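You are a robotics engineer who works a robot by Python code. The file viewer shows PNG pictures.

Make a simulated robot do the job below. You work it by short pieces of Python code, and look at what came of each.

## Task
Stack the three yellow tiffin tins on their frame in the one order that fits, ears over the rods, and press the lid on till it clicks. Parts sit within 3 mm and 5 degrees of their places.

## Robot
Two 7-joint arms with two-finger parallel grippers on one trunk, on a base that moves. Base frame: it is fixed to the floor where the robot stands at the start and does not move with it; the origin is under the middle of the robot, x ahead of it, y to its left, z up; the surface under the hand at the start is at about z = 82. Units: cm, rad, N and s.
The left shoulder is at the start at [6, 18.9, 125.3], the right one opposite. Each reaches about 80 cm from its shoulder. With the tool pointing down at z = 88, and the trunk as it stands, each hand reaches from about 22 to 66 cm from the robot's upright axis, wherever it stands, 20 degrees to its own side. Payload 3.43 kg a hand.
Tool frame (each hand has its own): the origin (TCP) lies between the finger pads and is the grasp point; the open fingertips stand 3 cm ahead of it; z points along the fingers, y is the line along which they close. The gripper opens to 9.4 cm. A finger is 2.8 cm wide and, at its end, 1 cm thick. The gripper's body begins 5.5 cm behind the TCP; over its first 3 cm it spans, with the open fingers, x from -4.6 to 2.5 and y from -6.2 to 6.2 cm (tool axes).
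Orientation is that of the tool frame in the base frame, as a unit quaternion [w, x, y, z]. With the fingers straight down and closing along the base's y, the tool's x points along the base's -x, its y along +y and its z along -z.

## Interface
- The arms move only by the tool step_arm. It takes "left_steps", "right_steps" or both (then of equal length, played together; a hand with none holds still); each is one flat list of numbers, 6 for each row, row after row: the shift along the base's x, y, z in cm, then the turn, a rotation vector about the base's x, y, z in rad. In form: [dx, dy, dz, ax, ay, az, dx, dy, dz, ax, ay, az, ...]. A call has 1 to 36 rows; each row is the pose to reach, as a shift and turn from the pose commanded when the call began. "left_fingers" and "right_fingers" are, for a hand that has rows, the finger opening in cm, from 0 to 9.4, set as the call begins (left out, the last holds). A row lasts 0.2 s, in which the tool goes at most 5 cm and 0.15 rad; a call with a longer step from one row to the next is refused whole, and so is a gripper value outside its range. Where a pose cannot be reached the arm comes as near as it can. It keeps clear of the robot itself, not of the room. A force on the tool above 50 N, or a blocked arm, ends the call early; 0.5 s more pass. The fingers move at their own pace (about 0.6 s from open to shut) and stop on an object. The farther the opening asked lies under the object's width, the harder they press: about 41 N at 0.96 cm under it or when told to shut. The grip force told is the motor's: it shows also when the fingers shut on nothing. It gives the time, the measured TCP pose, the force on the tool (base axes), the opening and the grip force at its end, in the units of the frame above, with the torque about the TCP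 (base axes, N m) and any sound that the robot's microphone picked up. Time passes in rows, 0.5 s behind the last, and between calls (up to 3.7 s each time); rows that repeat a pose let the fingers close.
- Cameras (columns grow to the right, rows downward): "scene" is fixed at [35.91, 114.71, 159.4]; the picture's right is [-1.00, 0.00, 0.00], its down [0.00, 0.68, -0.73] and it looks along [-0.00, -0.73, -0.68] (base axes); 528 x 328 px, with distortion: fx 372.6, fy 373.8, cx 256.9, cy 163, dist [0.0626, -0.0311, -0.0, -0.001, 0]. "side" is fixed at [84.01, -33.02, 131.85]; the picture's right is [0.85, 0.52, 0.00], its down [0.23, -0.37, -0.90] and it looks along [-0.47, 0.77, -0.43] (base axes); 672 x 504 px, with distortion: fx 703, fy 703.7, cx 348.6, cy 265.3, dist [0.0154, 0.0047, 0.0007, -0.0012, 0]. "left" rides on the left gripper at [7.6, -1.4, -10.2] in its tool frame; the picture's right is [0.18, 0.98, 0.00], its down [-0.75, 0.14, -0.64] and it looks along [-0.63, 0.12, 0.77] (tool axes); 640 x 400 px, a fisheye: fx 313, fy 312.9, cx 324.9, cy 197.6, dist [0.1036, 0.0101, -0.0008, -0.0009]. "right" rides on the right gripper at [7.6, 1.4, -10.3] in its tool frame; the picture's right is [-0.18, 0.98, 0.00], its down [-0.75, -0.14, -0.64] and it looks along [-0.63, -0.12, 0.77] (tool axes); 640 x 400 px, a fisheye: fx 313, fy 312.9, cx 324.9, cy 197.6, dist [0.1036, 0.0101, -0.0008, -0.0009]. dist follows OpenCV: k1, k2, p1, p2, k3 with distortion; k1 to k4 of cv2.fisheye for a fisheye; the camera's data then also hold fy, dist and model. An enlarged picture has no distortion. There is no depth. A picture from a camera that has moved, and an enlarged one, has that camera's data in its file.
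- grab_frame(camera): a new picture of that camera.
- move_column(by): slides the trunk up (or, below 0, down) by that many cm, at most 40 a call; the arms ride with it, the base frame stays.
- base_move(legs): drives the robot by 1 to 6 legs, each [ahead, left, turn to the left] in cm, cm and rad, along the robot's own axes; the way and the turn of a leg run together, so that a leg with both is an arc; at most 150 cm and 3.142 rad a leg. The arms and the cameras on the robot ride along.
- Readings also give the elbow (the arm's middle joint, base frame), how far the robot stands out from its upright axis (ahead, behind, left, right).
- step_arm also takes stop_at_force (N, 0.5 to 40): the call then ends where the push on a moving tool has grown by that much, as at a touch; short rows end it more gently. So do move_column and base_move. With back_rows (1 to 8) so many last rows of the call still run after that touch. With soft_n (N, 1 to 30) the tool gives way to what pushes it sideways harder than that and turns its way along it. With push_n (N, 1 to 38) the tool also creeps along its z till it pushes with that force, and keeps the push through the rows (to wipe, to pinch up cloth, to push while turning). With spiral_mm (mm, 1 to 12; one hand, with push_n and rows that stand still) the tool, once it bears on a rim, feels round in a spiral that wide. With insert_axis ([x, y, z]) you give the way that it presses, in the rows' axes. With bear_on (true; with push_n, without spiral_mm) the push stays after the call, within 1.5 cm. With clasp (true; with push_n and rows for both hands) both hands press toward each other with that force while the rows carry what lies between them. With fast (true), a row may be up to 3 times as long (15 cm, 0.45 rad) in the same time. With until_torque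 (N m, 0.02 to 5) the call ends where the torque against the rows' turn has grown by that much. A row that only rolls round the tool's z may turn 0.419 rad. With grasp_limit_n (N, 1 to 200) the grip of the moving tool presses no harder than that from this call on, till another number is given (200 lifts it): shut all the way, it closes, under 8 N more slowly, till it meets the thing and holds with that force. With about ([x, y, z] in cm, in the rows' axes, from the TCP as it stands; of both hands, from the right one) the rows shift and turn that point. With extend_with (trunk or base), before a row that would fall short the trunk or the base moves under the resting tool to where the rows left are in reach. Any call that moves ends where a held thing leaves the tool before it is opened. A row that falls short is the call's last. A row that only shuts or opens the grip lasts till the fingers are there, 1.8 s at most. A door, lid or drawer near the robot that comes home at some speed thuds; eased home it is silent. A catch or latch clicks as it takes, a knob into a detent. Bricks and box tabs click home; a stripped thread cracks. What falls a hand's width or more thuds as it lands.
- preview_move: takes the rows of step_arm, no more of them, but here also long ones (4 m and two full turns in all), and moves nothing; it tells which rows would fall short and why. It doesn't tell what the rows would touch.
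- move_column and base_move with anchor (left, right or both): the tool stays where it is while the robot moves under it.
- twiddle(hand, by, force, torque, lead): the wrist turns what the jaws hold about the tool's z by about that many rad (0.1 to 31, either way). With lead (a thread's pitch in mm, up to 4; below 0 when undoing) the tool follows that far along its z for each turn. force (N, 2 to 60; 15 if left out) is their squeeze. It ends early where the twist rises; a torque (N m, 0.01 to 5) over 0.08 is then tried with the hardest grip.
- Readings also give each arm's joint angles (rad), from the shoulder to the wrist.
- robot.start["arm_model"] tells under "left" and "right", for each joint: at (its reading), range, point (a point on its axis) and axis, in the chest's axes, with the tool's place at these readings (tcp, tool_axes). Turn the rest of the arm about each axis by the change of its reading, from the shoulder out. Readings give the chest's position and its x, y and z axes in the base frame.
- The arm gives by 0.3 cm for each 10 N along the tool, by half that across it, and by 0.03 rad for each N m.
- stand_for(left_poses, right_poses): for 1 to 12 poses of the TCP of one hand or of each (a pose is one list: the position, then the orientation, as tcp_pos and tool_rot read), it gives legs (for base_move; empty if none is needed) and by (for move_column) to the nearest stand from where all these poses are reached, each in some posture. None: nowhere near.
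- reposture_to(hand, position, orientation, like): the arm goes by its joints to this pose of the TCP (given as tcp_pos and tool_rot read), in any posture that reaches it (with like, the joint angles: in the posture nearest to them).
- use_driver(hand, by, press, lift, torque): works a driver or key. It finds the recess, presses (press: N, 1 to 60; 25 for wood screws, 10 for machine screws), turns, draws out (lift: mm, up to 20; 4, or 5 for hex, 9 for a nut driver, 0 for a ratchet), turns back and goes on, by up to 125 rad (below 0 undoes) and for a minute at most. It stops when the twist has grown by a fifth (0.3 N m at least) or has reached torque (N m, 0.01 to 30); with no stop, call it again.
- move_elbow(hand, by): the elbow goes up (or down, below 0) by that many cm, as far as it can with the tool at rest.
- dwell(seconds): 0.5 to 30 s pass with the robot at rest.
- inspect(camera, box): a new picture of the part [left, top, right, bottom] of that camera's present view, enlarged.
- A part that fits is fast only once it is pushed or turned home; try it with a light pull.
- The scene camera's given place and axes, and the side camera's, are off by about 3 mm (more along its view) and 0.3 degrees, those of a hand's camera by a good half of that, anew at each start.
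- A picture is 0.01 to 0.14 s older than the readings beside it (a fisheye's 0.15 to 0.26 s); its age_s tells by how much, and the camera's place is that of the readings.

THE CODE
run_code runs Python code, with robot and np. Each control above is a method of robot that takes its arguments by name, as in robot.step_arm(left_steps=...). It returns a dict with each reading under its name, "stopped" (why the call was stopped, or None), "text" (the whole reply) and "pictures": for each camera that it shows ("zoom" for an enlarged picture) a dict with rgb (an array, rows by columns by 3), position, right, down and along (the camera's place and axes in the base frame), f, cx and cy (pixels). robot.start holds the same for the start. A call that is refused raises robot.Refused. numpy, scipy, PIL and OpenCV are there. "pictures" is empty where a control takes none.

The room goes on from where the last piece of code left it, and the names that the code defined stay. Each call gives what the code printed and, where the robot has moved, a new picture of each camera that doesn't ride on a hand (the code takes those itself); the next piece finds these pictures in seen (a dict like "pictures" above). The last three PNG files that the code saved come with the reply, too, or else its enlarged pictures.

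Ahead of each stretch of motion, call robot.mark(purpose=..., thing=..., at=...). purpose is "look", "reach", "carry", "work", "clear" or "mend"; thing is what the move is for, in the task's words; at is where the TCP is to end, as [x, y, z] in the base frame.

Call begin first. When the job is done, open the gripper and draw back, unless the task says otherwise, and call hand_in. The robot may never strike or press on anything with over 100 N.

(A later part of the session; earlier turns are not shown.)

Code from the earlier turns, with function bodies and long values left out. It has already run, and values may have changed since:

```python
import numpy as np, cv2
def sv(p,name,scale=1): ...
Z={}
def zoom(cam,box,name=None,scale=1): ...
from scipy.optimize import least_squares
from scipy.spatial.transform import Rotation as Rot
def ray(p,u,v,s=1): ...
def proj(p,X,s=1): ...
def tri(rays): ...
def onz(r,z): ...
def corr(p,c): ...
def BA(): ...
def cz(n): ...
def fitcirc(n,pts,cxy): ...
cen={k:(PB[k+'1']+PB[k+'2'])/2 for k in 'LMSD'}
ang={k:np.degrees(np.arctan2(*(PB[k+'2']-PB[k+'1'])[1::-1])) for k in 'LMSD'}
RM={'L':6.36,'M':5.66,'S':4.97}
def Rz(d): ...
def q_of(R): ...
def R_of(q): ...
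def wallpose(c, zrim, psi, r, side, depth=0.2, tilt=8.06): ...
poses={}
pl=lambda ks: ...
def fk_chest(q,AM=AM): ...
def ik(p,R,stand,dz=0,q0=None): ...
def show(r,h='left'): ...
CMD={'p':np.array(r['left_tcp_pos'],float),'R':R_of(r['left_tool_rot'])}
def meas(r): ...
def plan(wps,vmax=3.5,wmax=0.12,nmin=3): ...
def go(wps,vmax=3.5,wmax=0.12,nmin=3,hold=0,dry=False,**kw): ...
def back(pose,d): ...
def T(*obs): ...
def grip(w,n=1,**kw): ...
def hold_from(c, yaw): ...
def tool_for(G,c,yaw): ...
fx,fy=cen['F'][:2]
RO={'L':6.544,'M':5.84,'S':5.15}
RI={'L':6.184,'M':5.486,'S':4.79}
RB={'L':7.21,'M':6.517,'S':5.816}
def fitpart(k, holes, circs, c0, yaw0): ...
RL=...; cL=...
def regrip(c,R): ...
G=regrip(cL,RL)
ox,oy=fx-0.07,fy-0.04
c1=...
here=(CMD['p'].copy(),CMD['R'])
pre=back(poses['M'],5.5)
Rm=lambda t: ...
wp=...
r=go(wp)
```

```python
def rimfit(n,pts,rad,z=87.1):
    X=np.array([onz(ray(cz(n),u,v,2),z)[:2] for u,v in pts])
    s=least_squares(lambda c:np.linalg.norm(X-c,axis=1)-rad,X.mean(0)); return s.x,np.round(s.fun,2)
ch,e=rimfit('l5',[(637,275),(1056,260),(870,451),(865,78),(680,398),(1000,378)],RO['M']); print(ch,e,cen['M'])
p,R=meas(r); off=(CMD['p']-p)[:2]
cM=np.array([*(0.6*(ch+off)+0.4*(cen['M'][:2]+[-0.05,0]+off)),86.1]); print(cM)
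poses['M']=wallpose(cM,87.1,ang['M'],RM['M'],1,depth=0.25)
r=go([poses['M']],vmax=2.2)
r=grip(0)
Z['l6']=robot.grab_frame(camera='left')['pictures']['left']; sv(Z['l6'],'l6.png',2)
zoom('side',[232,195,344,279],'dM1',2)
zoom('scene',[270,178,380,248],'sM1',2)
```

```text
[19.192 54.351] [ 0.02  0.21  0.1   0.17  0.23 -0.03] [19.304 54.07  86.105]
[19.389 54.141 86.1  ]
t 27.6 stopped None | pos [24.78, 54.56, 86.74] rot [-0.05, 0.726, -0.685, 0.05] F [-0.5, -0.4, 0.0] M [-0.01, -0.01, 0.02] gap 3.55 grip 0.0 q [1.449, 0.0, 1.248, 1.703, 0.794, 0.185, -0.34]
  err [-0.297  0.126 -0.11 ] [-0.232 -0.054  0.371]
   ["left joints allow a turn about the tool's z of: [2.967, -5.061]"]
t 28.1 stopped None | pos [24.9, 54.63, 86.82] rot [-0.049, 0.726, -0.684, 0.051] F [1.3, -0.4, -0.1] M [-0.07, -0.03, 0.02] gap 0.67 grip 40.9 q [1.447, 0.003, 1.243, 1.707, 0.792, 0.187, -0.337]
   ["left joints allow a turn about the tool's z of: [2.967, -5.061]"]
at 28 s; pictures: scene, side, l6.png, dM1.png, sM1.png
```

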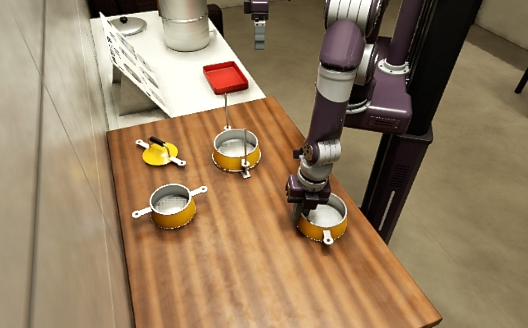

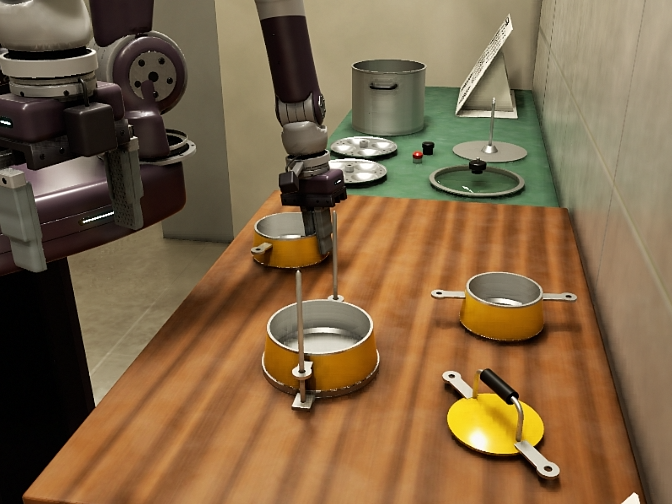

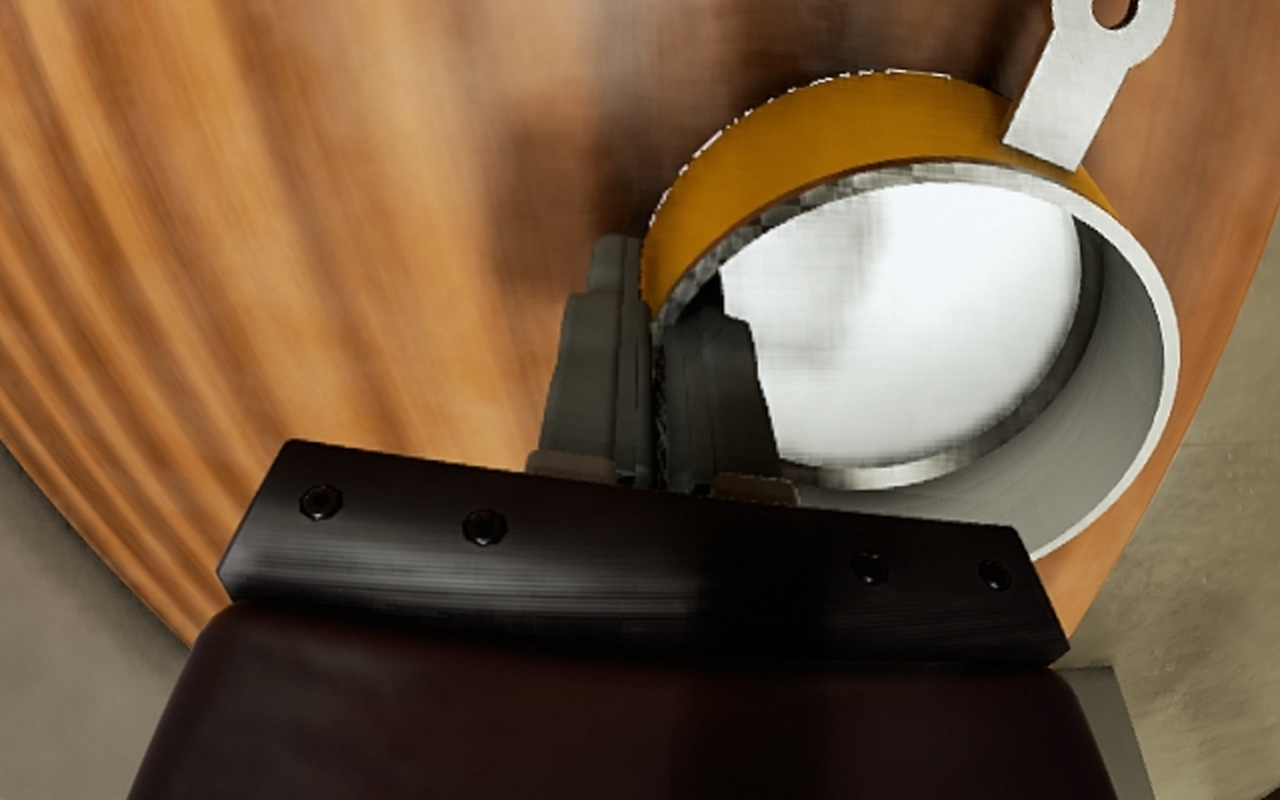

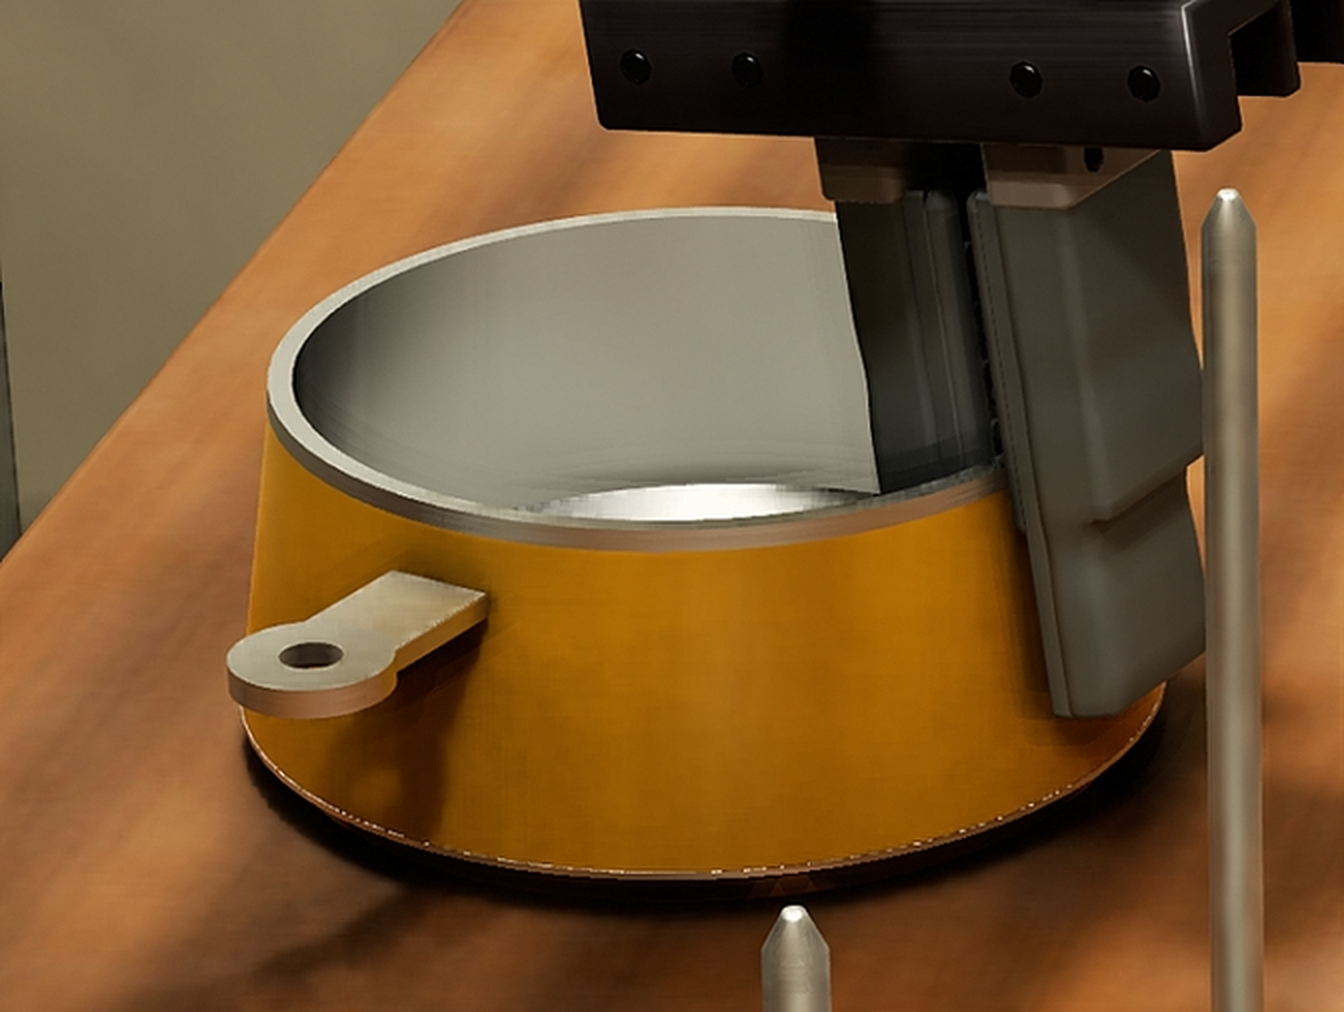

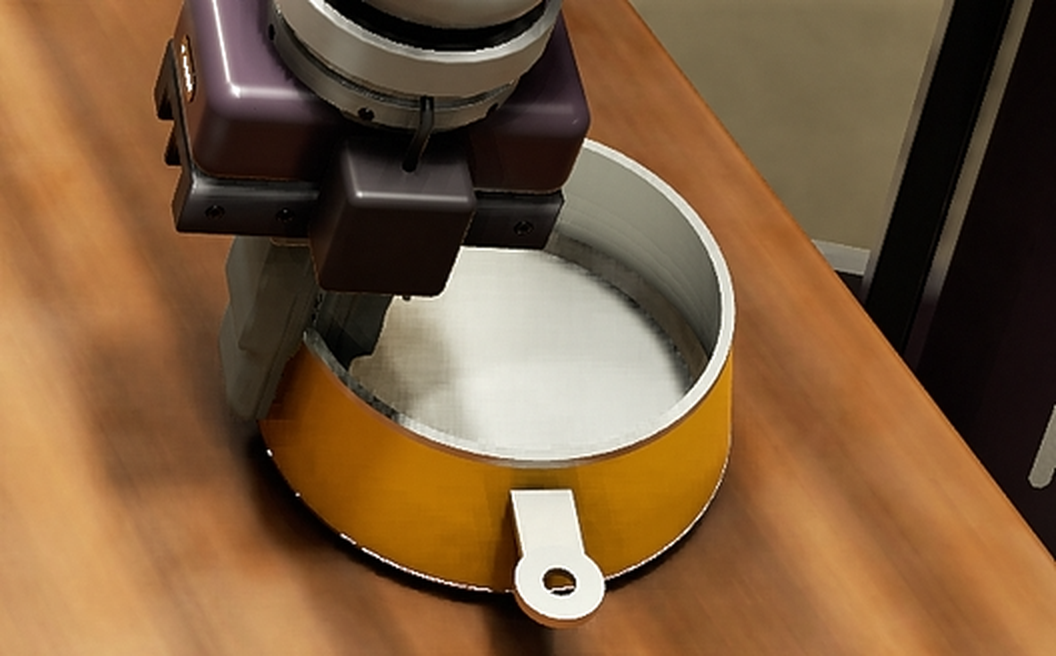

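```python
cM,RMm=fitpart('M',[('dM1',311,655,-1),('sM1',559,581,1)],
 [('dM1',RO['M'],0.99,[(267,385),(720,207)]),('dM1',RI['M'],0.99,[(292,385),(720,217),(670,520)]),('dM1',RB['M'],-3.81,[(670,878),(1100,767),(300,797)]),
  ('sM1',RO['M'],0.99,[(735,310),(650,173)]),('sM1',RI['M'],0.99,[(720,308)])],cen['M'],92)
# refer the grip to the measured pose, as the commanded one carries the arm's offset here
p,R=meas(r); Gm=(RMm.inv().apply(p-cM),RMm.inv()*R)
print(Gm[0],regrip(cM,RMm)[0])
G=Gm
y0=92
wp=[tool_for(G,*w) for w in [([20.3,54.2,91.5],y0+1),([26.5,51,102],y0+5),([33.5,43.5,105.7],y0+10),([fx,fy,105],110.1),([fx,fy,100.6],110.1)]]
print(go(wp,dry=True))
```

```text
centre [19.376 54.257 86.088] tilt [ 0.263 -0.625] yaw 91.09 res [-0.8  1.4  0.7 -0.3 -0.7  0.6  0.2 -0.5  2.   0.2 -2.4  1.1  0.5 -0.4 -0.8  0.2 -0.4]
A-rod [-25.525  24.563 -13.064] B-rod [-19.806  25.625 -12.994]
[ 0.27  -5.537  0.67 ] [ 0.071 -5.711  0.699]
18 every row is in reach
[[ 25.135  54.562  87.894  -0.003   0.002   0.008]
 [ 25.387  54.713  89.939  -0.009   0.007   0.024]
 [ 25.978  54.746  92.829  -0.012   0.01    0.046]
 [ 27.07   54.419  95.747  -0.012   0.01    0.063]
 [ 28.629  53.74   98.589  -0.012   0.009   0.079]
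 [ 30.415  52.83  101.058  -0.012   0.009   0.095]
 [ 32.195  51.796 102.868  -0.012   0.009   0.114]
 [ 34.136  50.204 104.366  -0.012   0.009   0.137]
 [ 36.243  48.03  105.625  -0.012   0.009   0.163]
 [ 38.268  45.657 106.32   -0.012   0.009   0.19 ]
 [ 40.157  43.126 106.361  -0.013   0.009   0.218]
 [ 42.25   39.865 106.313  -0.013   0.008   0.253]
 [ 44.288  36.433 106.215  -0.013   0.008   0.288]
 [ 45.967  33.473 106.056  -0.013   0.008   0.318]
 [ 46.983  31.627 105.829  -0.013   0.008   0.336]
 [ 47.149  31.32  104.958  -0.013   0.008   0.339]
 [ 47.149  31.32  102.571  -0.013   0.008   0.339]
 [ 47.149  31.32  101.27   -0.013   0.008   0.339]]
at 28 s; pictures: scene, side
```

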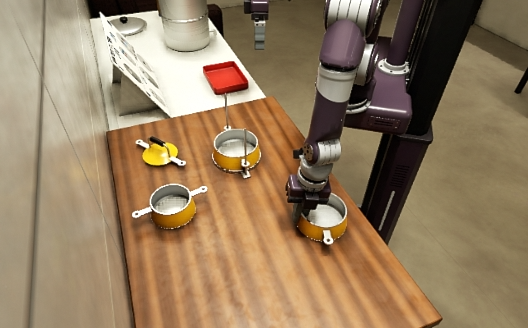

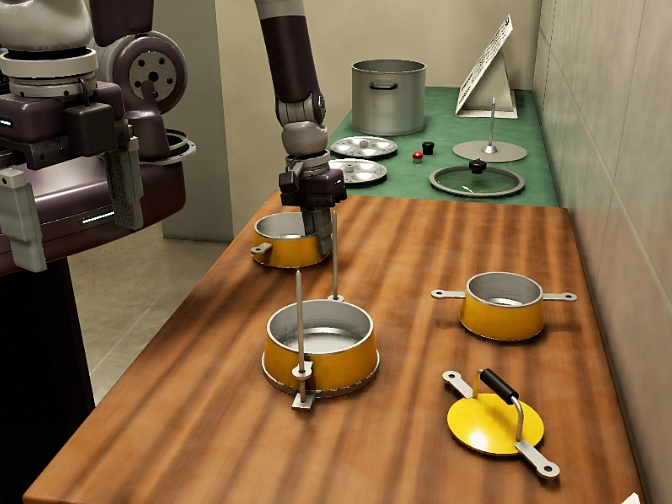

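```python
robot.mark(purpose='carry',thing='middle yellow tiffin tin',at=[float(v) for v in tool_for(G,[fx,fy,91.3],110.1)[0]])
r=go(wp)
zoom('side',[245,180,395,300],'dP',2)
zoom('scene',[190,75,290,150],'sP',2)
```

```text
t 32.2 stopped None | pos [46.98, 31.27, 100.93] rot [-0.052, 0.83, -0.554, 0.043] F [0.7, -0.5, -1.7] M [0.01, -0.07, -0.02] gap 0.66 grip 41.3 q [0.229, 0.197, 0.367, 2.028, -0.106, 0.424, 2.093]
  err [-0.169 -0.05  -0.34 ] [-0.059 -0.278  0.111]
   ["left joints allow a turn about the tool's z of: [5.061, -0.873]"]
at 32 s; pictures: scene, side, dP.png, sP.png
```

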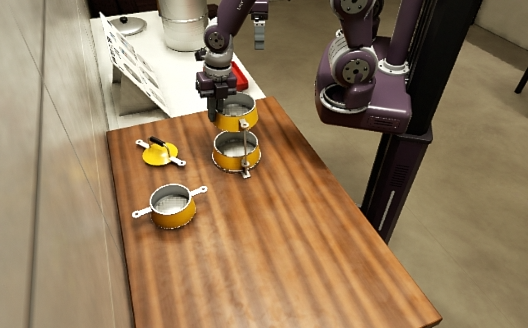

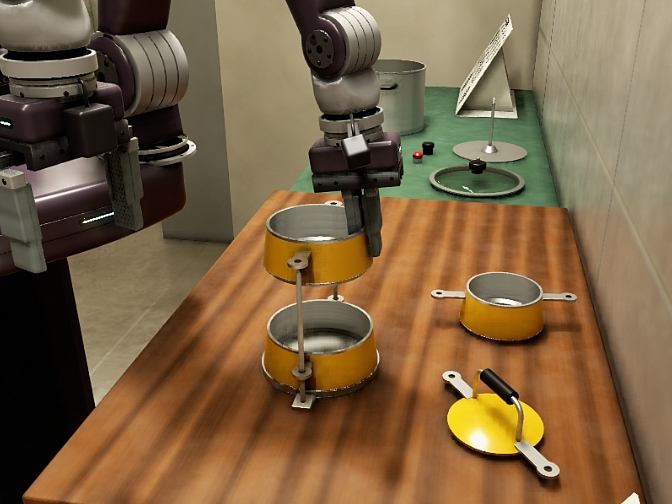

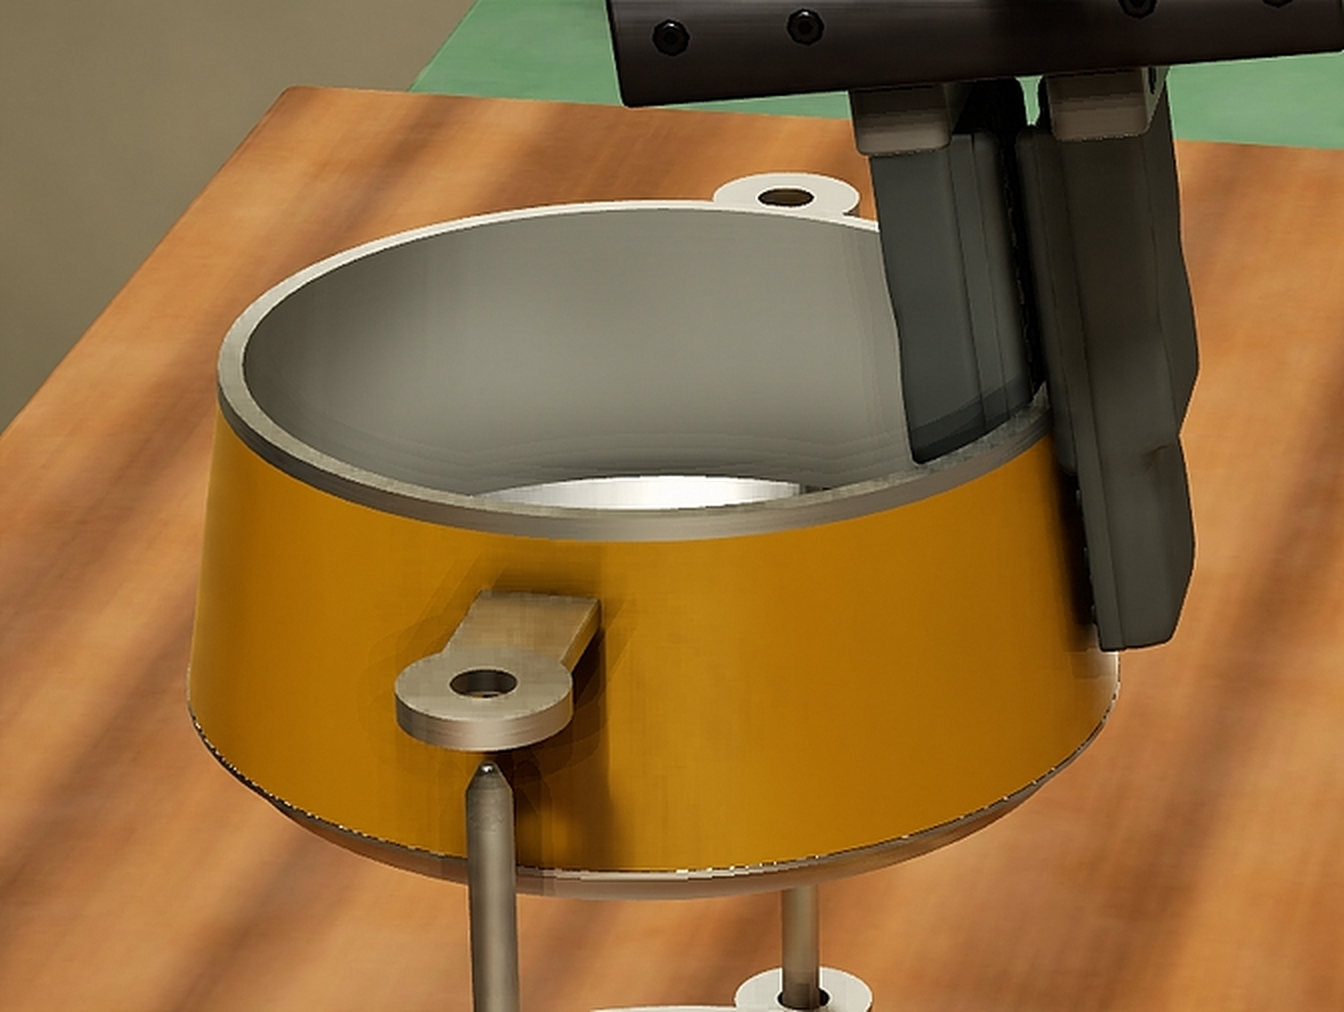

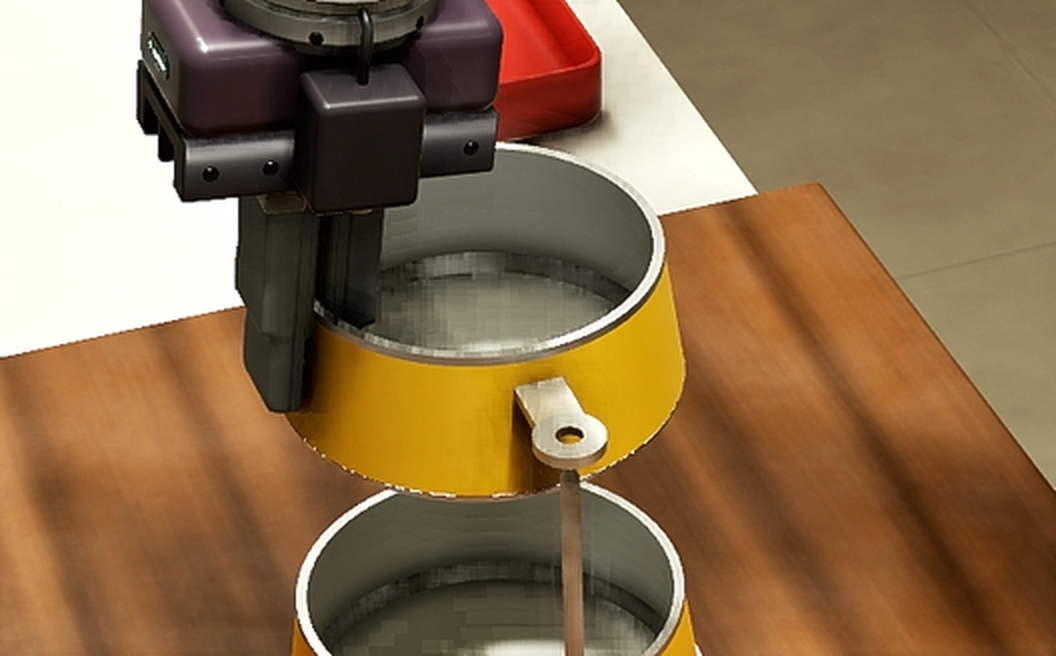

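```python
c,R=fitpart('M',[('dP',484,683,-1),('dP',785,197,1),('sP',570,434,1)],
 [('dP',RO['M'],0.99,[(218,370),(650,199)]),('dP',RI['M'],0.99,[(243,368),(650,208),(620,509)]),('dP',RB['M'],-3.81,[(187,690),(630,876),(1120,675)]),
  ('sP',RO['M'],0.99,[(665,245),(520,144)]),('sP',RI['M'],0.99,[(653,243)]),('sP',RB['M'],-3.81,[(686,372),(480,496)])],[fx,fy,100.3],110)
assert np.linalg.norm(c[:2]-[fx,fy])<0.3
G=regrip(c,R)
wp=[tool_for(G,[fx-0.02,fy-0.02,99.6],110.1),tool_for(G,[ox,oy,97],110.1),tool_for(G,[ox,oy,90.8],110.1)]
r=go(wp,vmax=0.6,stop_at_force=4.5)
zoom('side',[240,250,410,420],'dP',2)
zoom('scene',[185,105,295,190],'sP',2)
```

```text
centre [ 42.03   29.121 100.238] tilt [-0.277 -0.217] yaw 110.38 res [-0.2 -0.7 -0.7 -1.5 -0.9  0.8 -1.3  0.2 -0.  -0.3  1.6 -1.  -2.2 -0.5  1.6  0.7  1.1  1.6 -3.  -0.2 -0.1]
A-rod [ 0.032 -0.023  1.176] B-rod [-0.056 -0.062  1.066]
t 36.9 stopped stopped in row 16 (left hand): the force on the tool changed by as much as was asked; the commanded pose now lies on the row's line, as far along as the tool got | pos [46.89, 31.35, 91.87] rot [-0.053, 0.828, -0.557, 0.039] F [0.5, -0.3, -0.6] M [0.03, -0.07, -0.01] gap 0.66 grip 41.2 q [0.225, 0.372, 0.538, 1.936, -0.283, 0.18, 2.269]
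  err [0. 0. 0.] [0. 0. 0.]
   ["left joints allow a turn about the tool's z of: [5.585, -0.698]", "stopped in row 16 (left hand): the force on the tool changed by as much as was asked; the commanded pose now lies on the row's line, as far along as the tool got"]
at 37 s; pictures: scene, side, dP.png, sP.png
```

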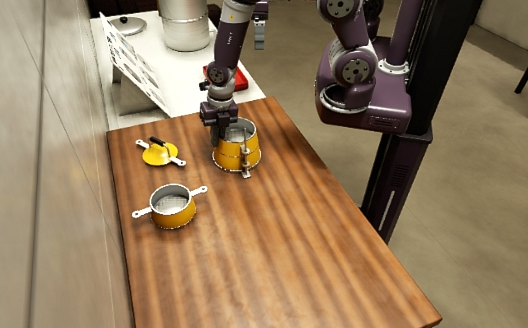

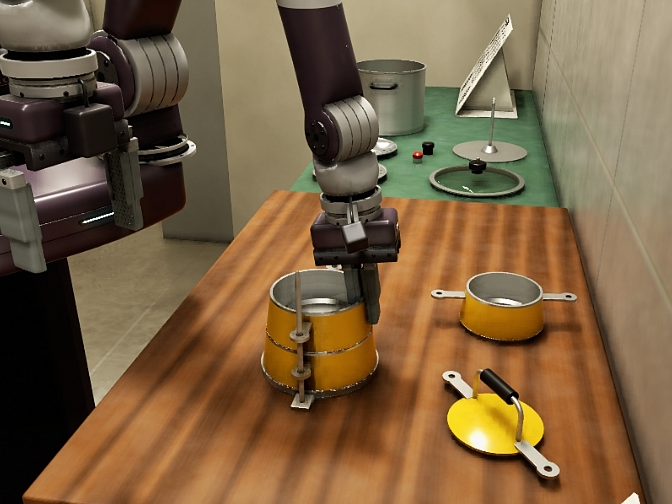

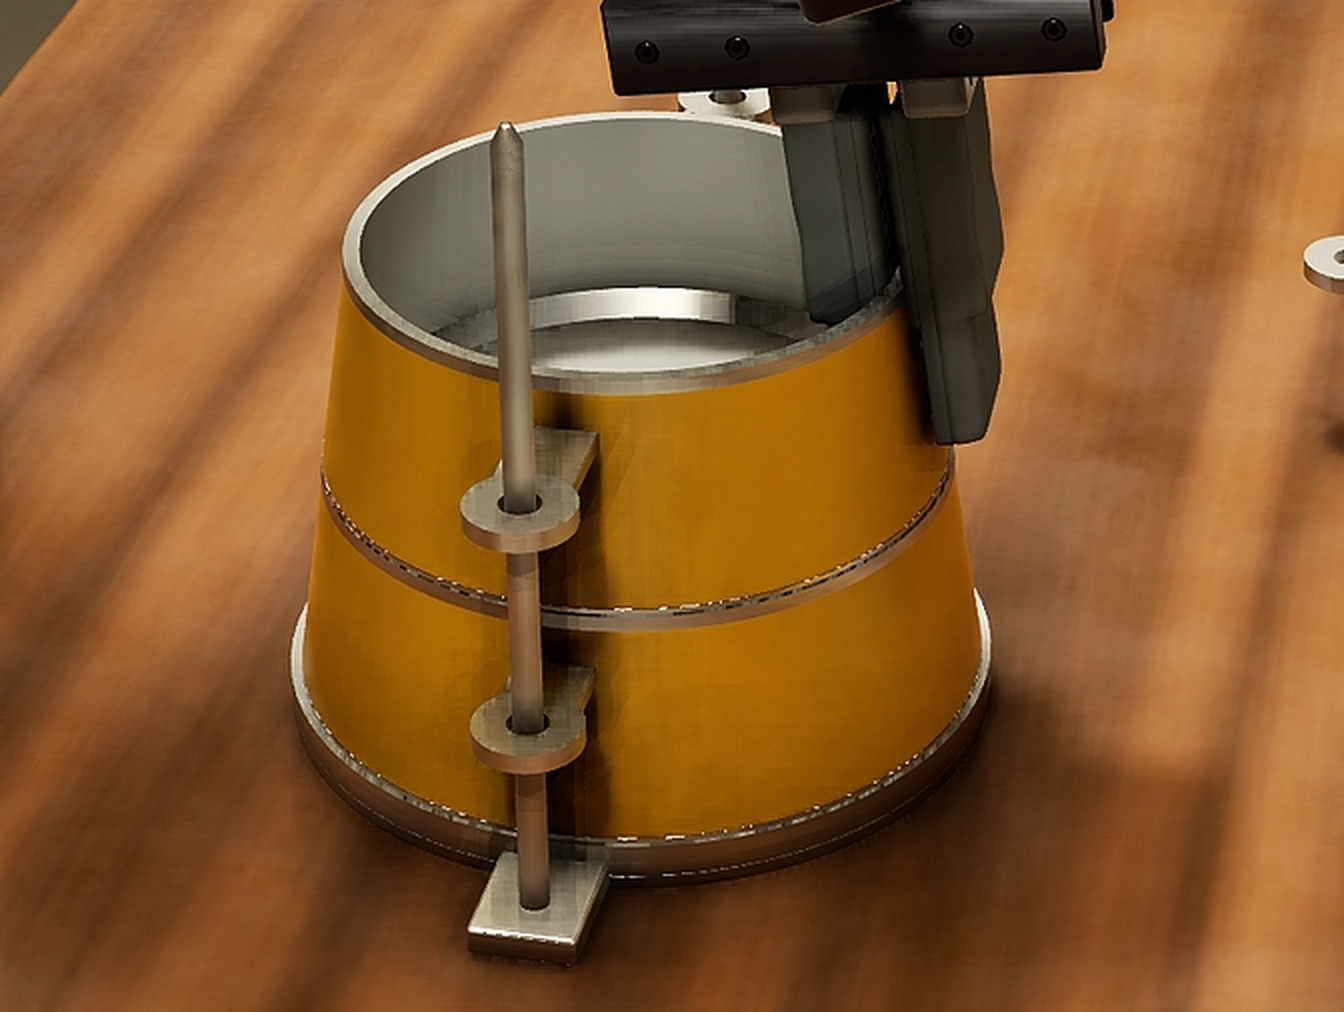

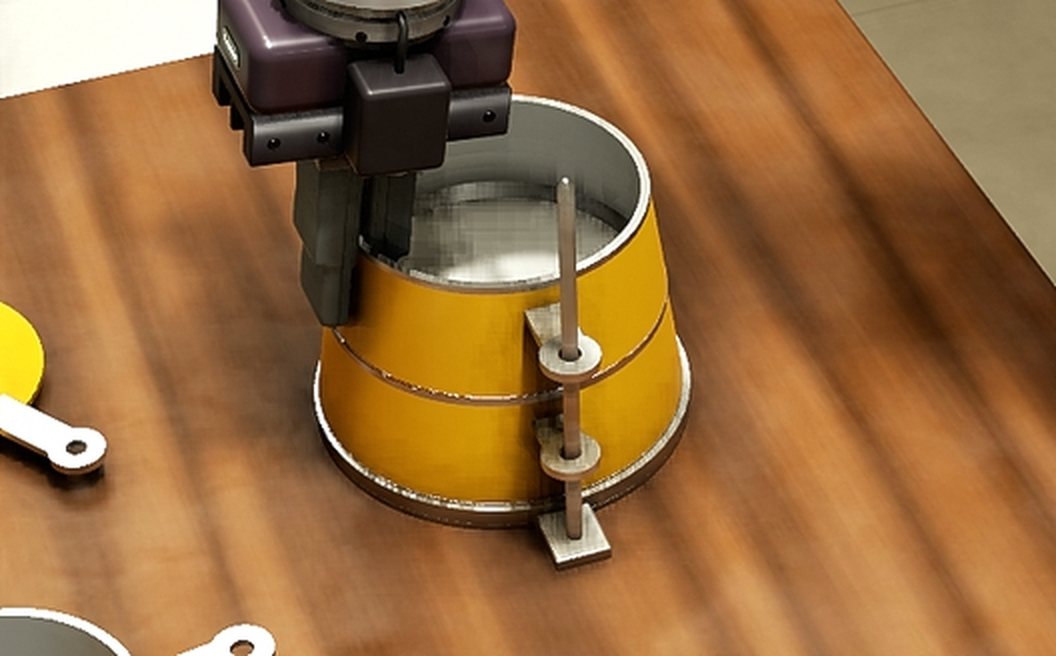

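```python
c2,R2=fitpart('M',[('dP',520,503,-1),('sP',570,354,1)],
 [('dP',RO['M'],0.99,[(342,250),(640,111)]),('dP',RI['M'],0.99,[(360,248),(640,119),(620,372)]),('dP',RB['M'],-3.81,[(322,470),(630,611)]),
  ('sP',RO['M'],0.99,[(650,188),(530,95)]),('sP',RI['M'],0.99,[(640,186)])],[fx,fy,91.3],110)
assert abs(c2[2]-91.3)<0.2
poses['S']=wallpose(cen['S']+[-0.05,0,0],87.1,ang['S'],RM['S'],1,depth=0.25)
robot.mark(purpose='clear',thing='middle yellow tiffin tin',at=[46.5,31.5,97.0])
r=grip(3.5)
here=(CMD['p'].copy(),CMD['R'])
pre=back(poses['S'],5.5)
Rm=lambda t: Rot.from_rotvec((pre[1]*here[1].inv()).as_rotvec()*t)*here[1]
wp=[back(here,4.6),(np.array([48.5,34,98.3]),Rm(0.15)),(np.array([55.5,42,97.3]),Rm(0.65)),pre]
print(go(wp,dry=True))
robot.mark(purpose='reach',thing='small yellow tiffin tin',at=[float(v) for v in poses['S'][0]])
r=go(wp)
Z['l7']=robot.grab_frame(camera='left')['pictures']['left']; sv(Z['l7'],'l7.png',2)
zoom('side',[425,250,585,370],'dS1',2)
zoom('side',[240,190,410,420],'dQ',2)
```

```text
centre [41.951 29.156 91.326] tilt [ 0.038 -0.131] yaw 109.99 res [ 0.1 -1.  -0.  -0.4 -0.1  0.1 -0.4 -0.7  1.3 -0.1 -2.5  0.5  1.3  0.   0.  -0.1]
A-rod [-0.104 -0.008 -7.786] B-rod [-0.079 -0.006 -7.796]
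t 37.5 stopped None | pos [46.88, 31.29, 92.07] rot [-0.053, 0.828, -0.557, 0.039] F [0.0, -0.4, -0.8] M [0.0, -0.01, 0.03] gap 3.46 grip 0.1 q [0.223, 0.368, 0.539, 1.937, -0.284, 0.178, 2.274]
   ["left joints allow a turn about the tool's z of: [5.585, -0.698]"]
17 every row is in reach
[[46.616 31.24  93.193  0.     0.     0.   ]
 [46.356 31.152 95.446  0.     0.     0.   ]
 [46.591 31.508 97.185  0.    -0.    -0.027]
 [47.883 33.214 98.158  0.    -0.001 -0.157]
 [49.04  34.658 98.293  0.    -0.002 -0.275]
 [50.1   35.907 98.244  0.001 -0.003 -0.383]
 [51.157 37.113 98.148  0.001 -0.004 -0.491]
 [52.207 38.285 98.01   0.001 -0.005 -0.599]
 [53.242 39.434 97.832  0.001 -0.006 -0.707]
 [54.258 40.57  97.617  0.001 -0.006 -0.815]
 [55.247 41.704 97.37   0.001 -0.007 -0.924]
 [56.208 42.837 96.969  0.002 -0.008 -1.032]
 [57.145 43.955 96.161  0.002 -0.009 -1.14 ]
 [58.06  45.058 95.04   0.002 -0.01  -1.248]
 [58.954 46.146 93.715  0.002 -0.011 -1.356]
 [59.538 46.864 92.772  0.002 -0.011 -1.428]
 [59.827 47.221 92.296  0.002 -0.011 -1.464]]
t 41.4 stopped None | pos [59.92, 47.48, 92.31] rot [0.016, -0.245, 0.967, -0.07] F [-0.5, 0.2, 0.5] M [0.0, -0.04, -0.05] gap 3.46 grip 0.0 q [0.644, 0.867, 0.237, 1.258, 0.204, 0.773, -0.031]
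  err [0.093 0.259 0.014] [-0.243  0.088  0.194]
   ["left joints allow a turn about the tool's z of: [2.967, -2.967]"]
at 41 s; pictures: scene, side, l7.png, dS1.png, dQ.png
```

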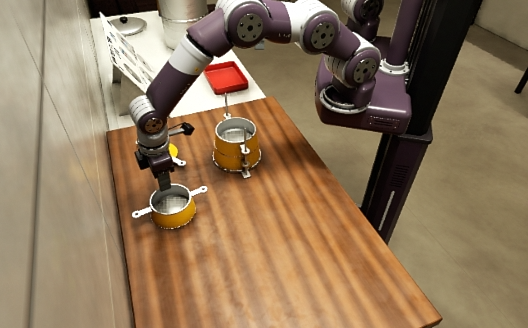

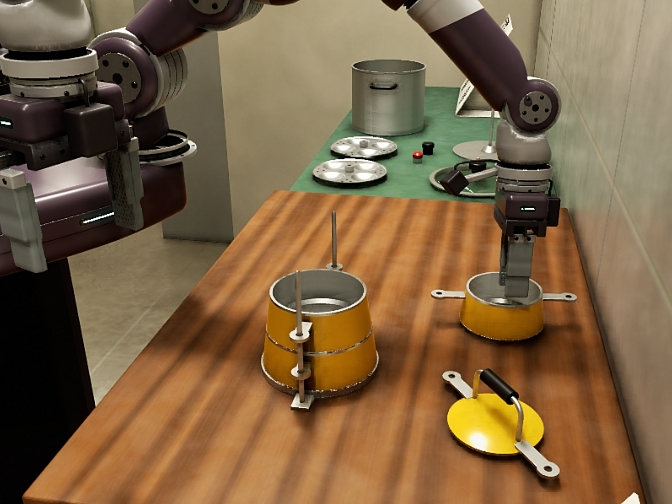

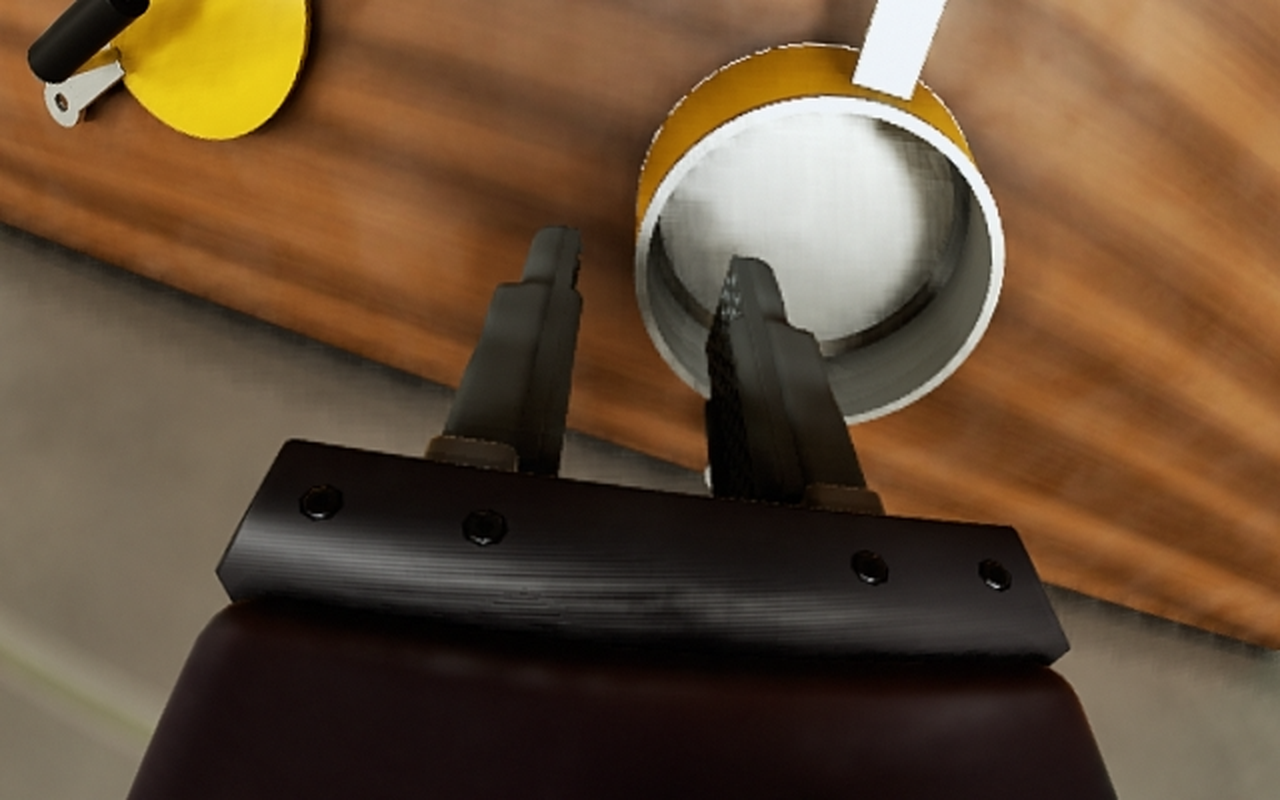

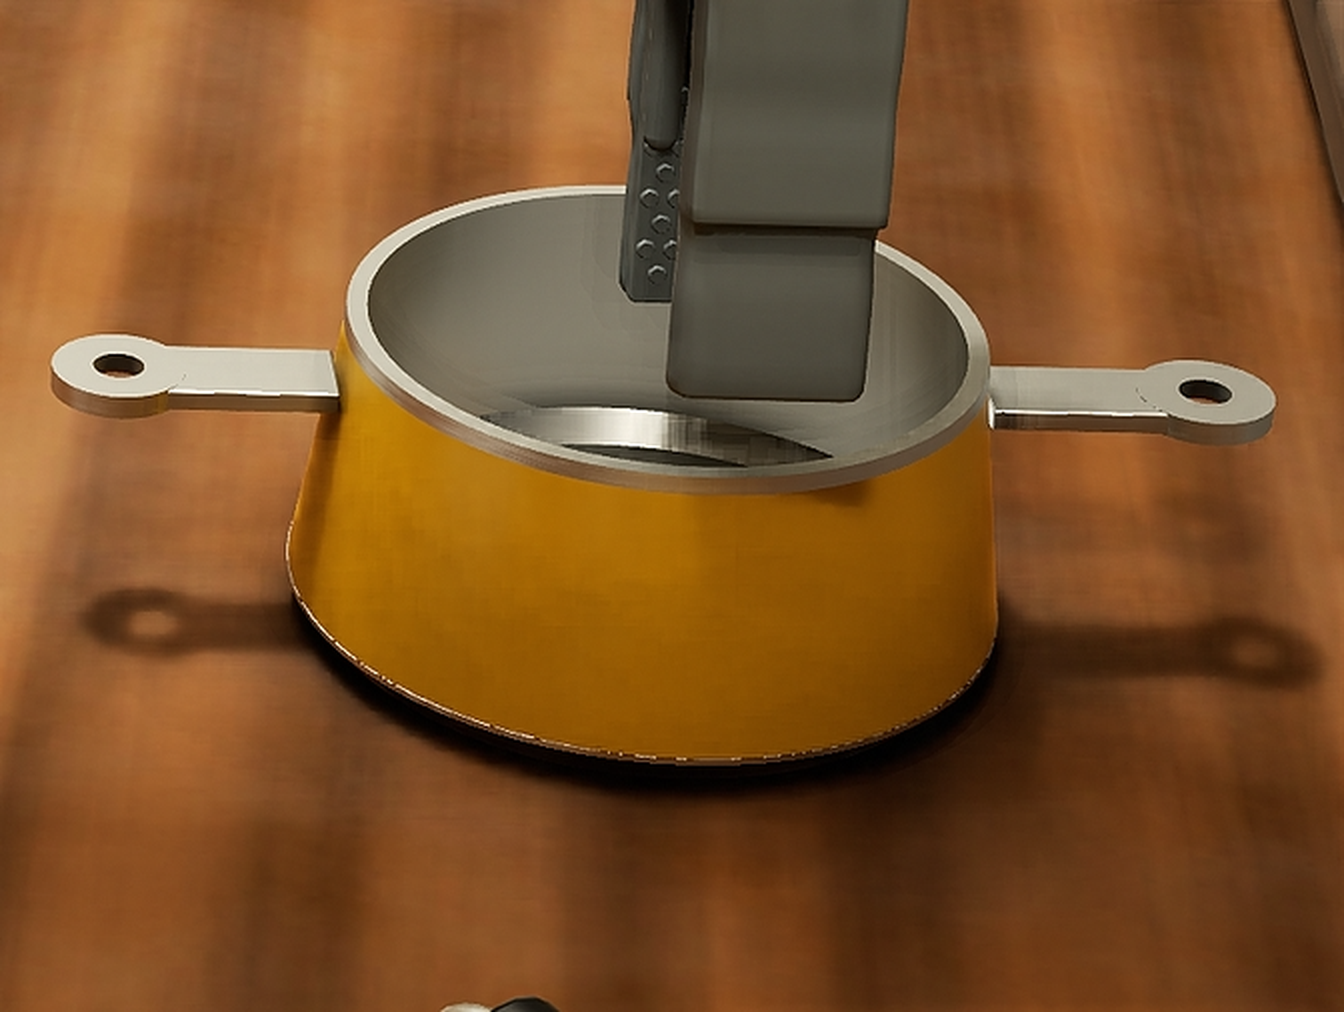

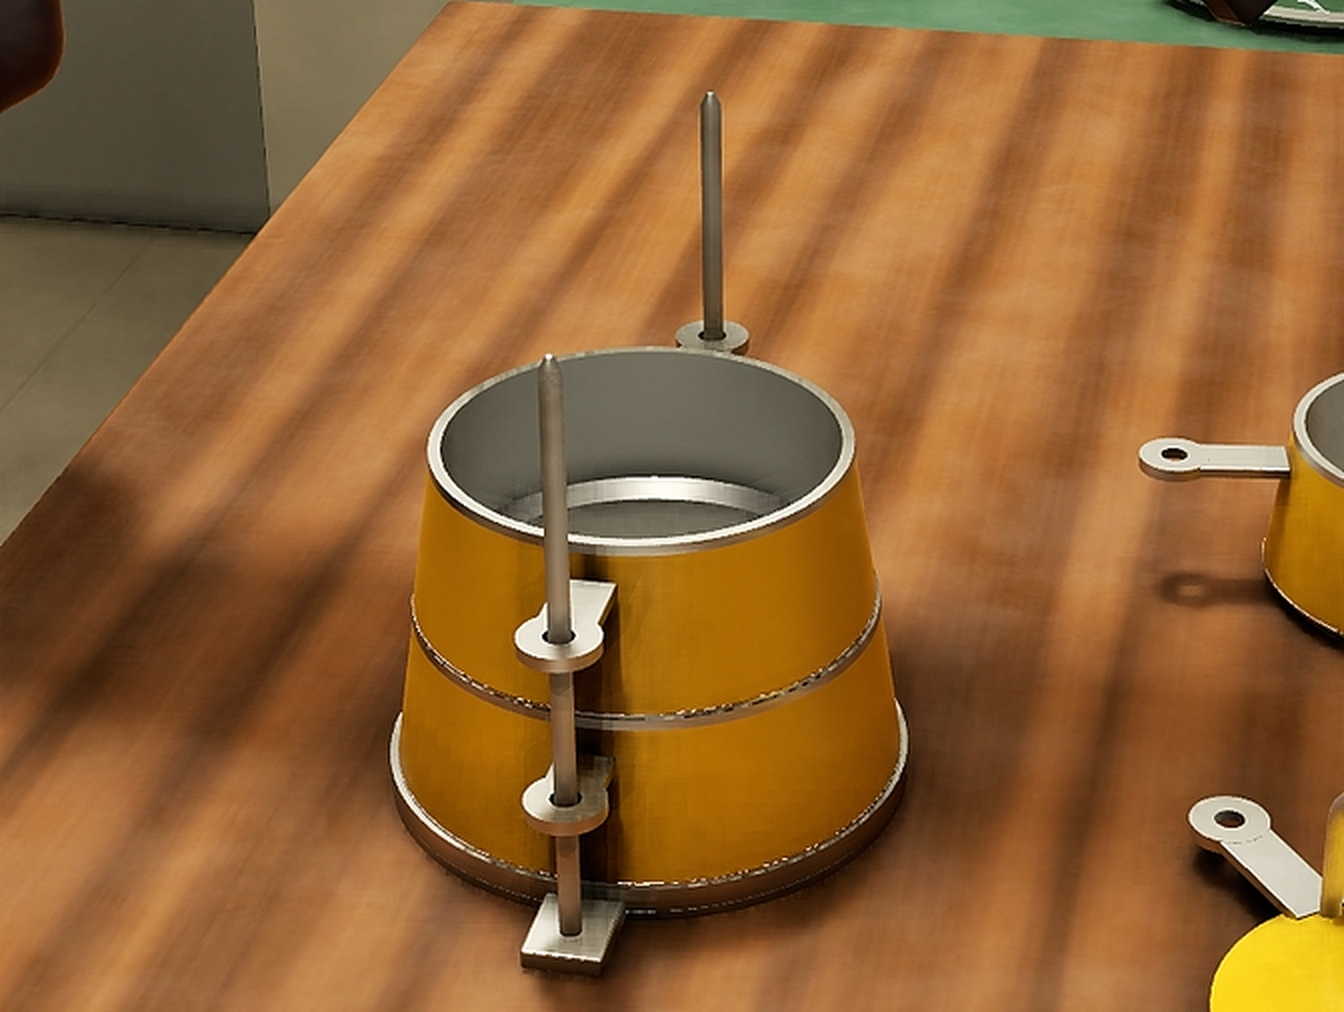

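```python
ch,e=rimfit('l7',[(636,260),(1005,255),(860,423),(830,96),(680,378),(960,368)],RO['S']); print(ch,e,cen['S'])
p,R=meas(r); off=(CMD['p']-p)[:2]
cS=np.array([*(0.4*(ch+off)+0.6*(cen['S'][:2]+off)),86.1]); print(cS)
poses['S']=wallpose(cS,87.1,ang['S'],RM['S'],1,depth=0.25)
r=go([poses['S']],vmax=2.2)
r=grip(0)
zoom('side',[425,250,585,370],'dS1',2)
zoom('scene',[122,175,218,235],'sS1',2)
zoom('scene',[190,85,290,190],'sQ',2)
```

```text
[57.826 51.064] [0.04 0.03 0.01 0.08 0.06 0.07] [57.875 50.952 86.11 ]
[57.763 50.738 86.1  ]
t 42.6 stopped None | pos [60.13, 46.43, 87.06] rot [0.016, -0.246, 0.967, -0.07] F [-0.6, -0.1, 0.5] M [-0.01, 0.01, 0.0] gap 3.46 grip 0.1 q [0.623, 0.974, 0.271, 1.208, 0.225, 0.684, -0.037]
  err [-0.     0.102  0.21 ] [-0.245  0.095  0.305]
   ["left joints allow a turn about the tool's z of: [2.967, -2.967]"]
t 43.1 stopped None | pos [60.12, 46.45, 86.98] rot [0.015, -0.246, 0.967, -0.07] F [0.1, -0.9, -0.9] M [-0.03, 0.02, -0.02] gap 0.66 grip 41.5 q [0.621, 0.977, 0.269, 1.206, 0.225, 0.686, -0.037]
   ["left joints allow a turn about the tool's z of: [2.967, -2.967]"]
at 43 s; pictures: scene, side, dS1.png, sS1.png, sQ.png
```

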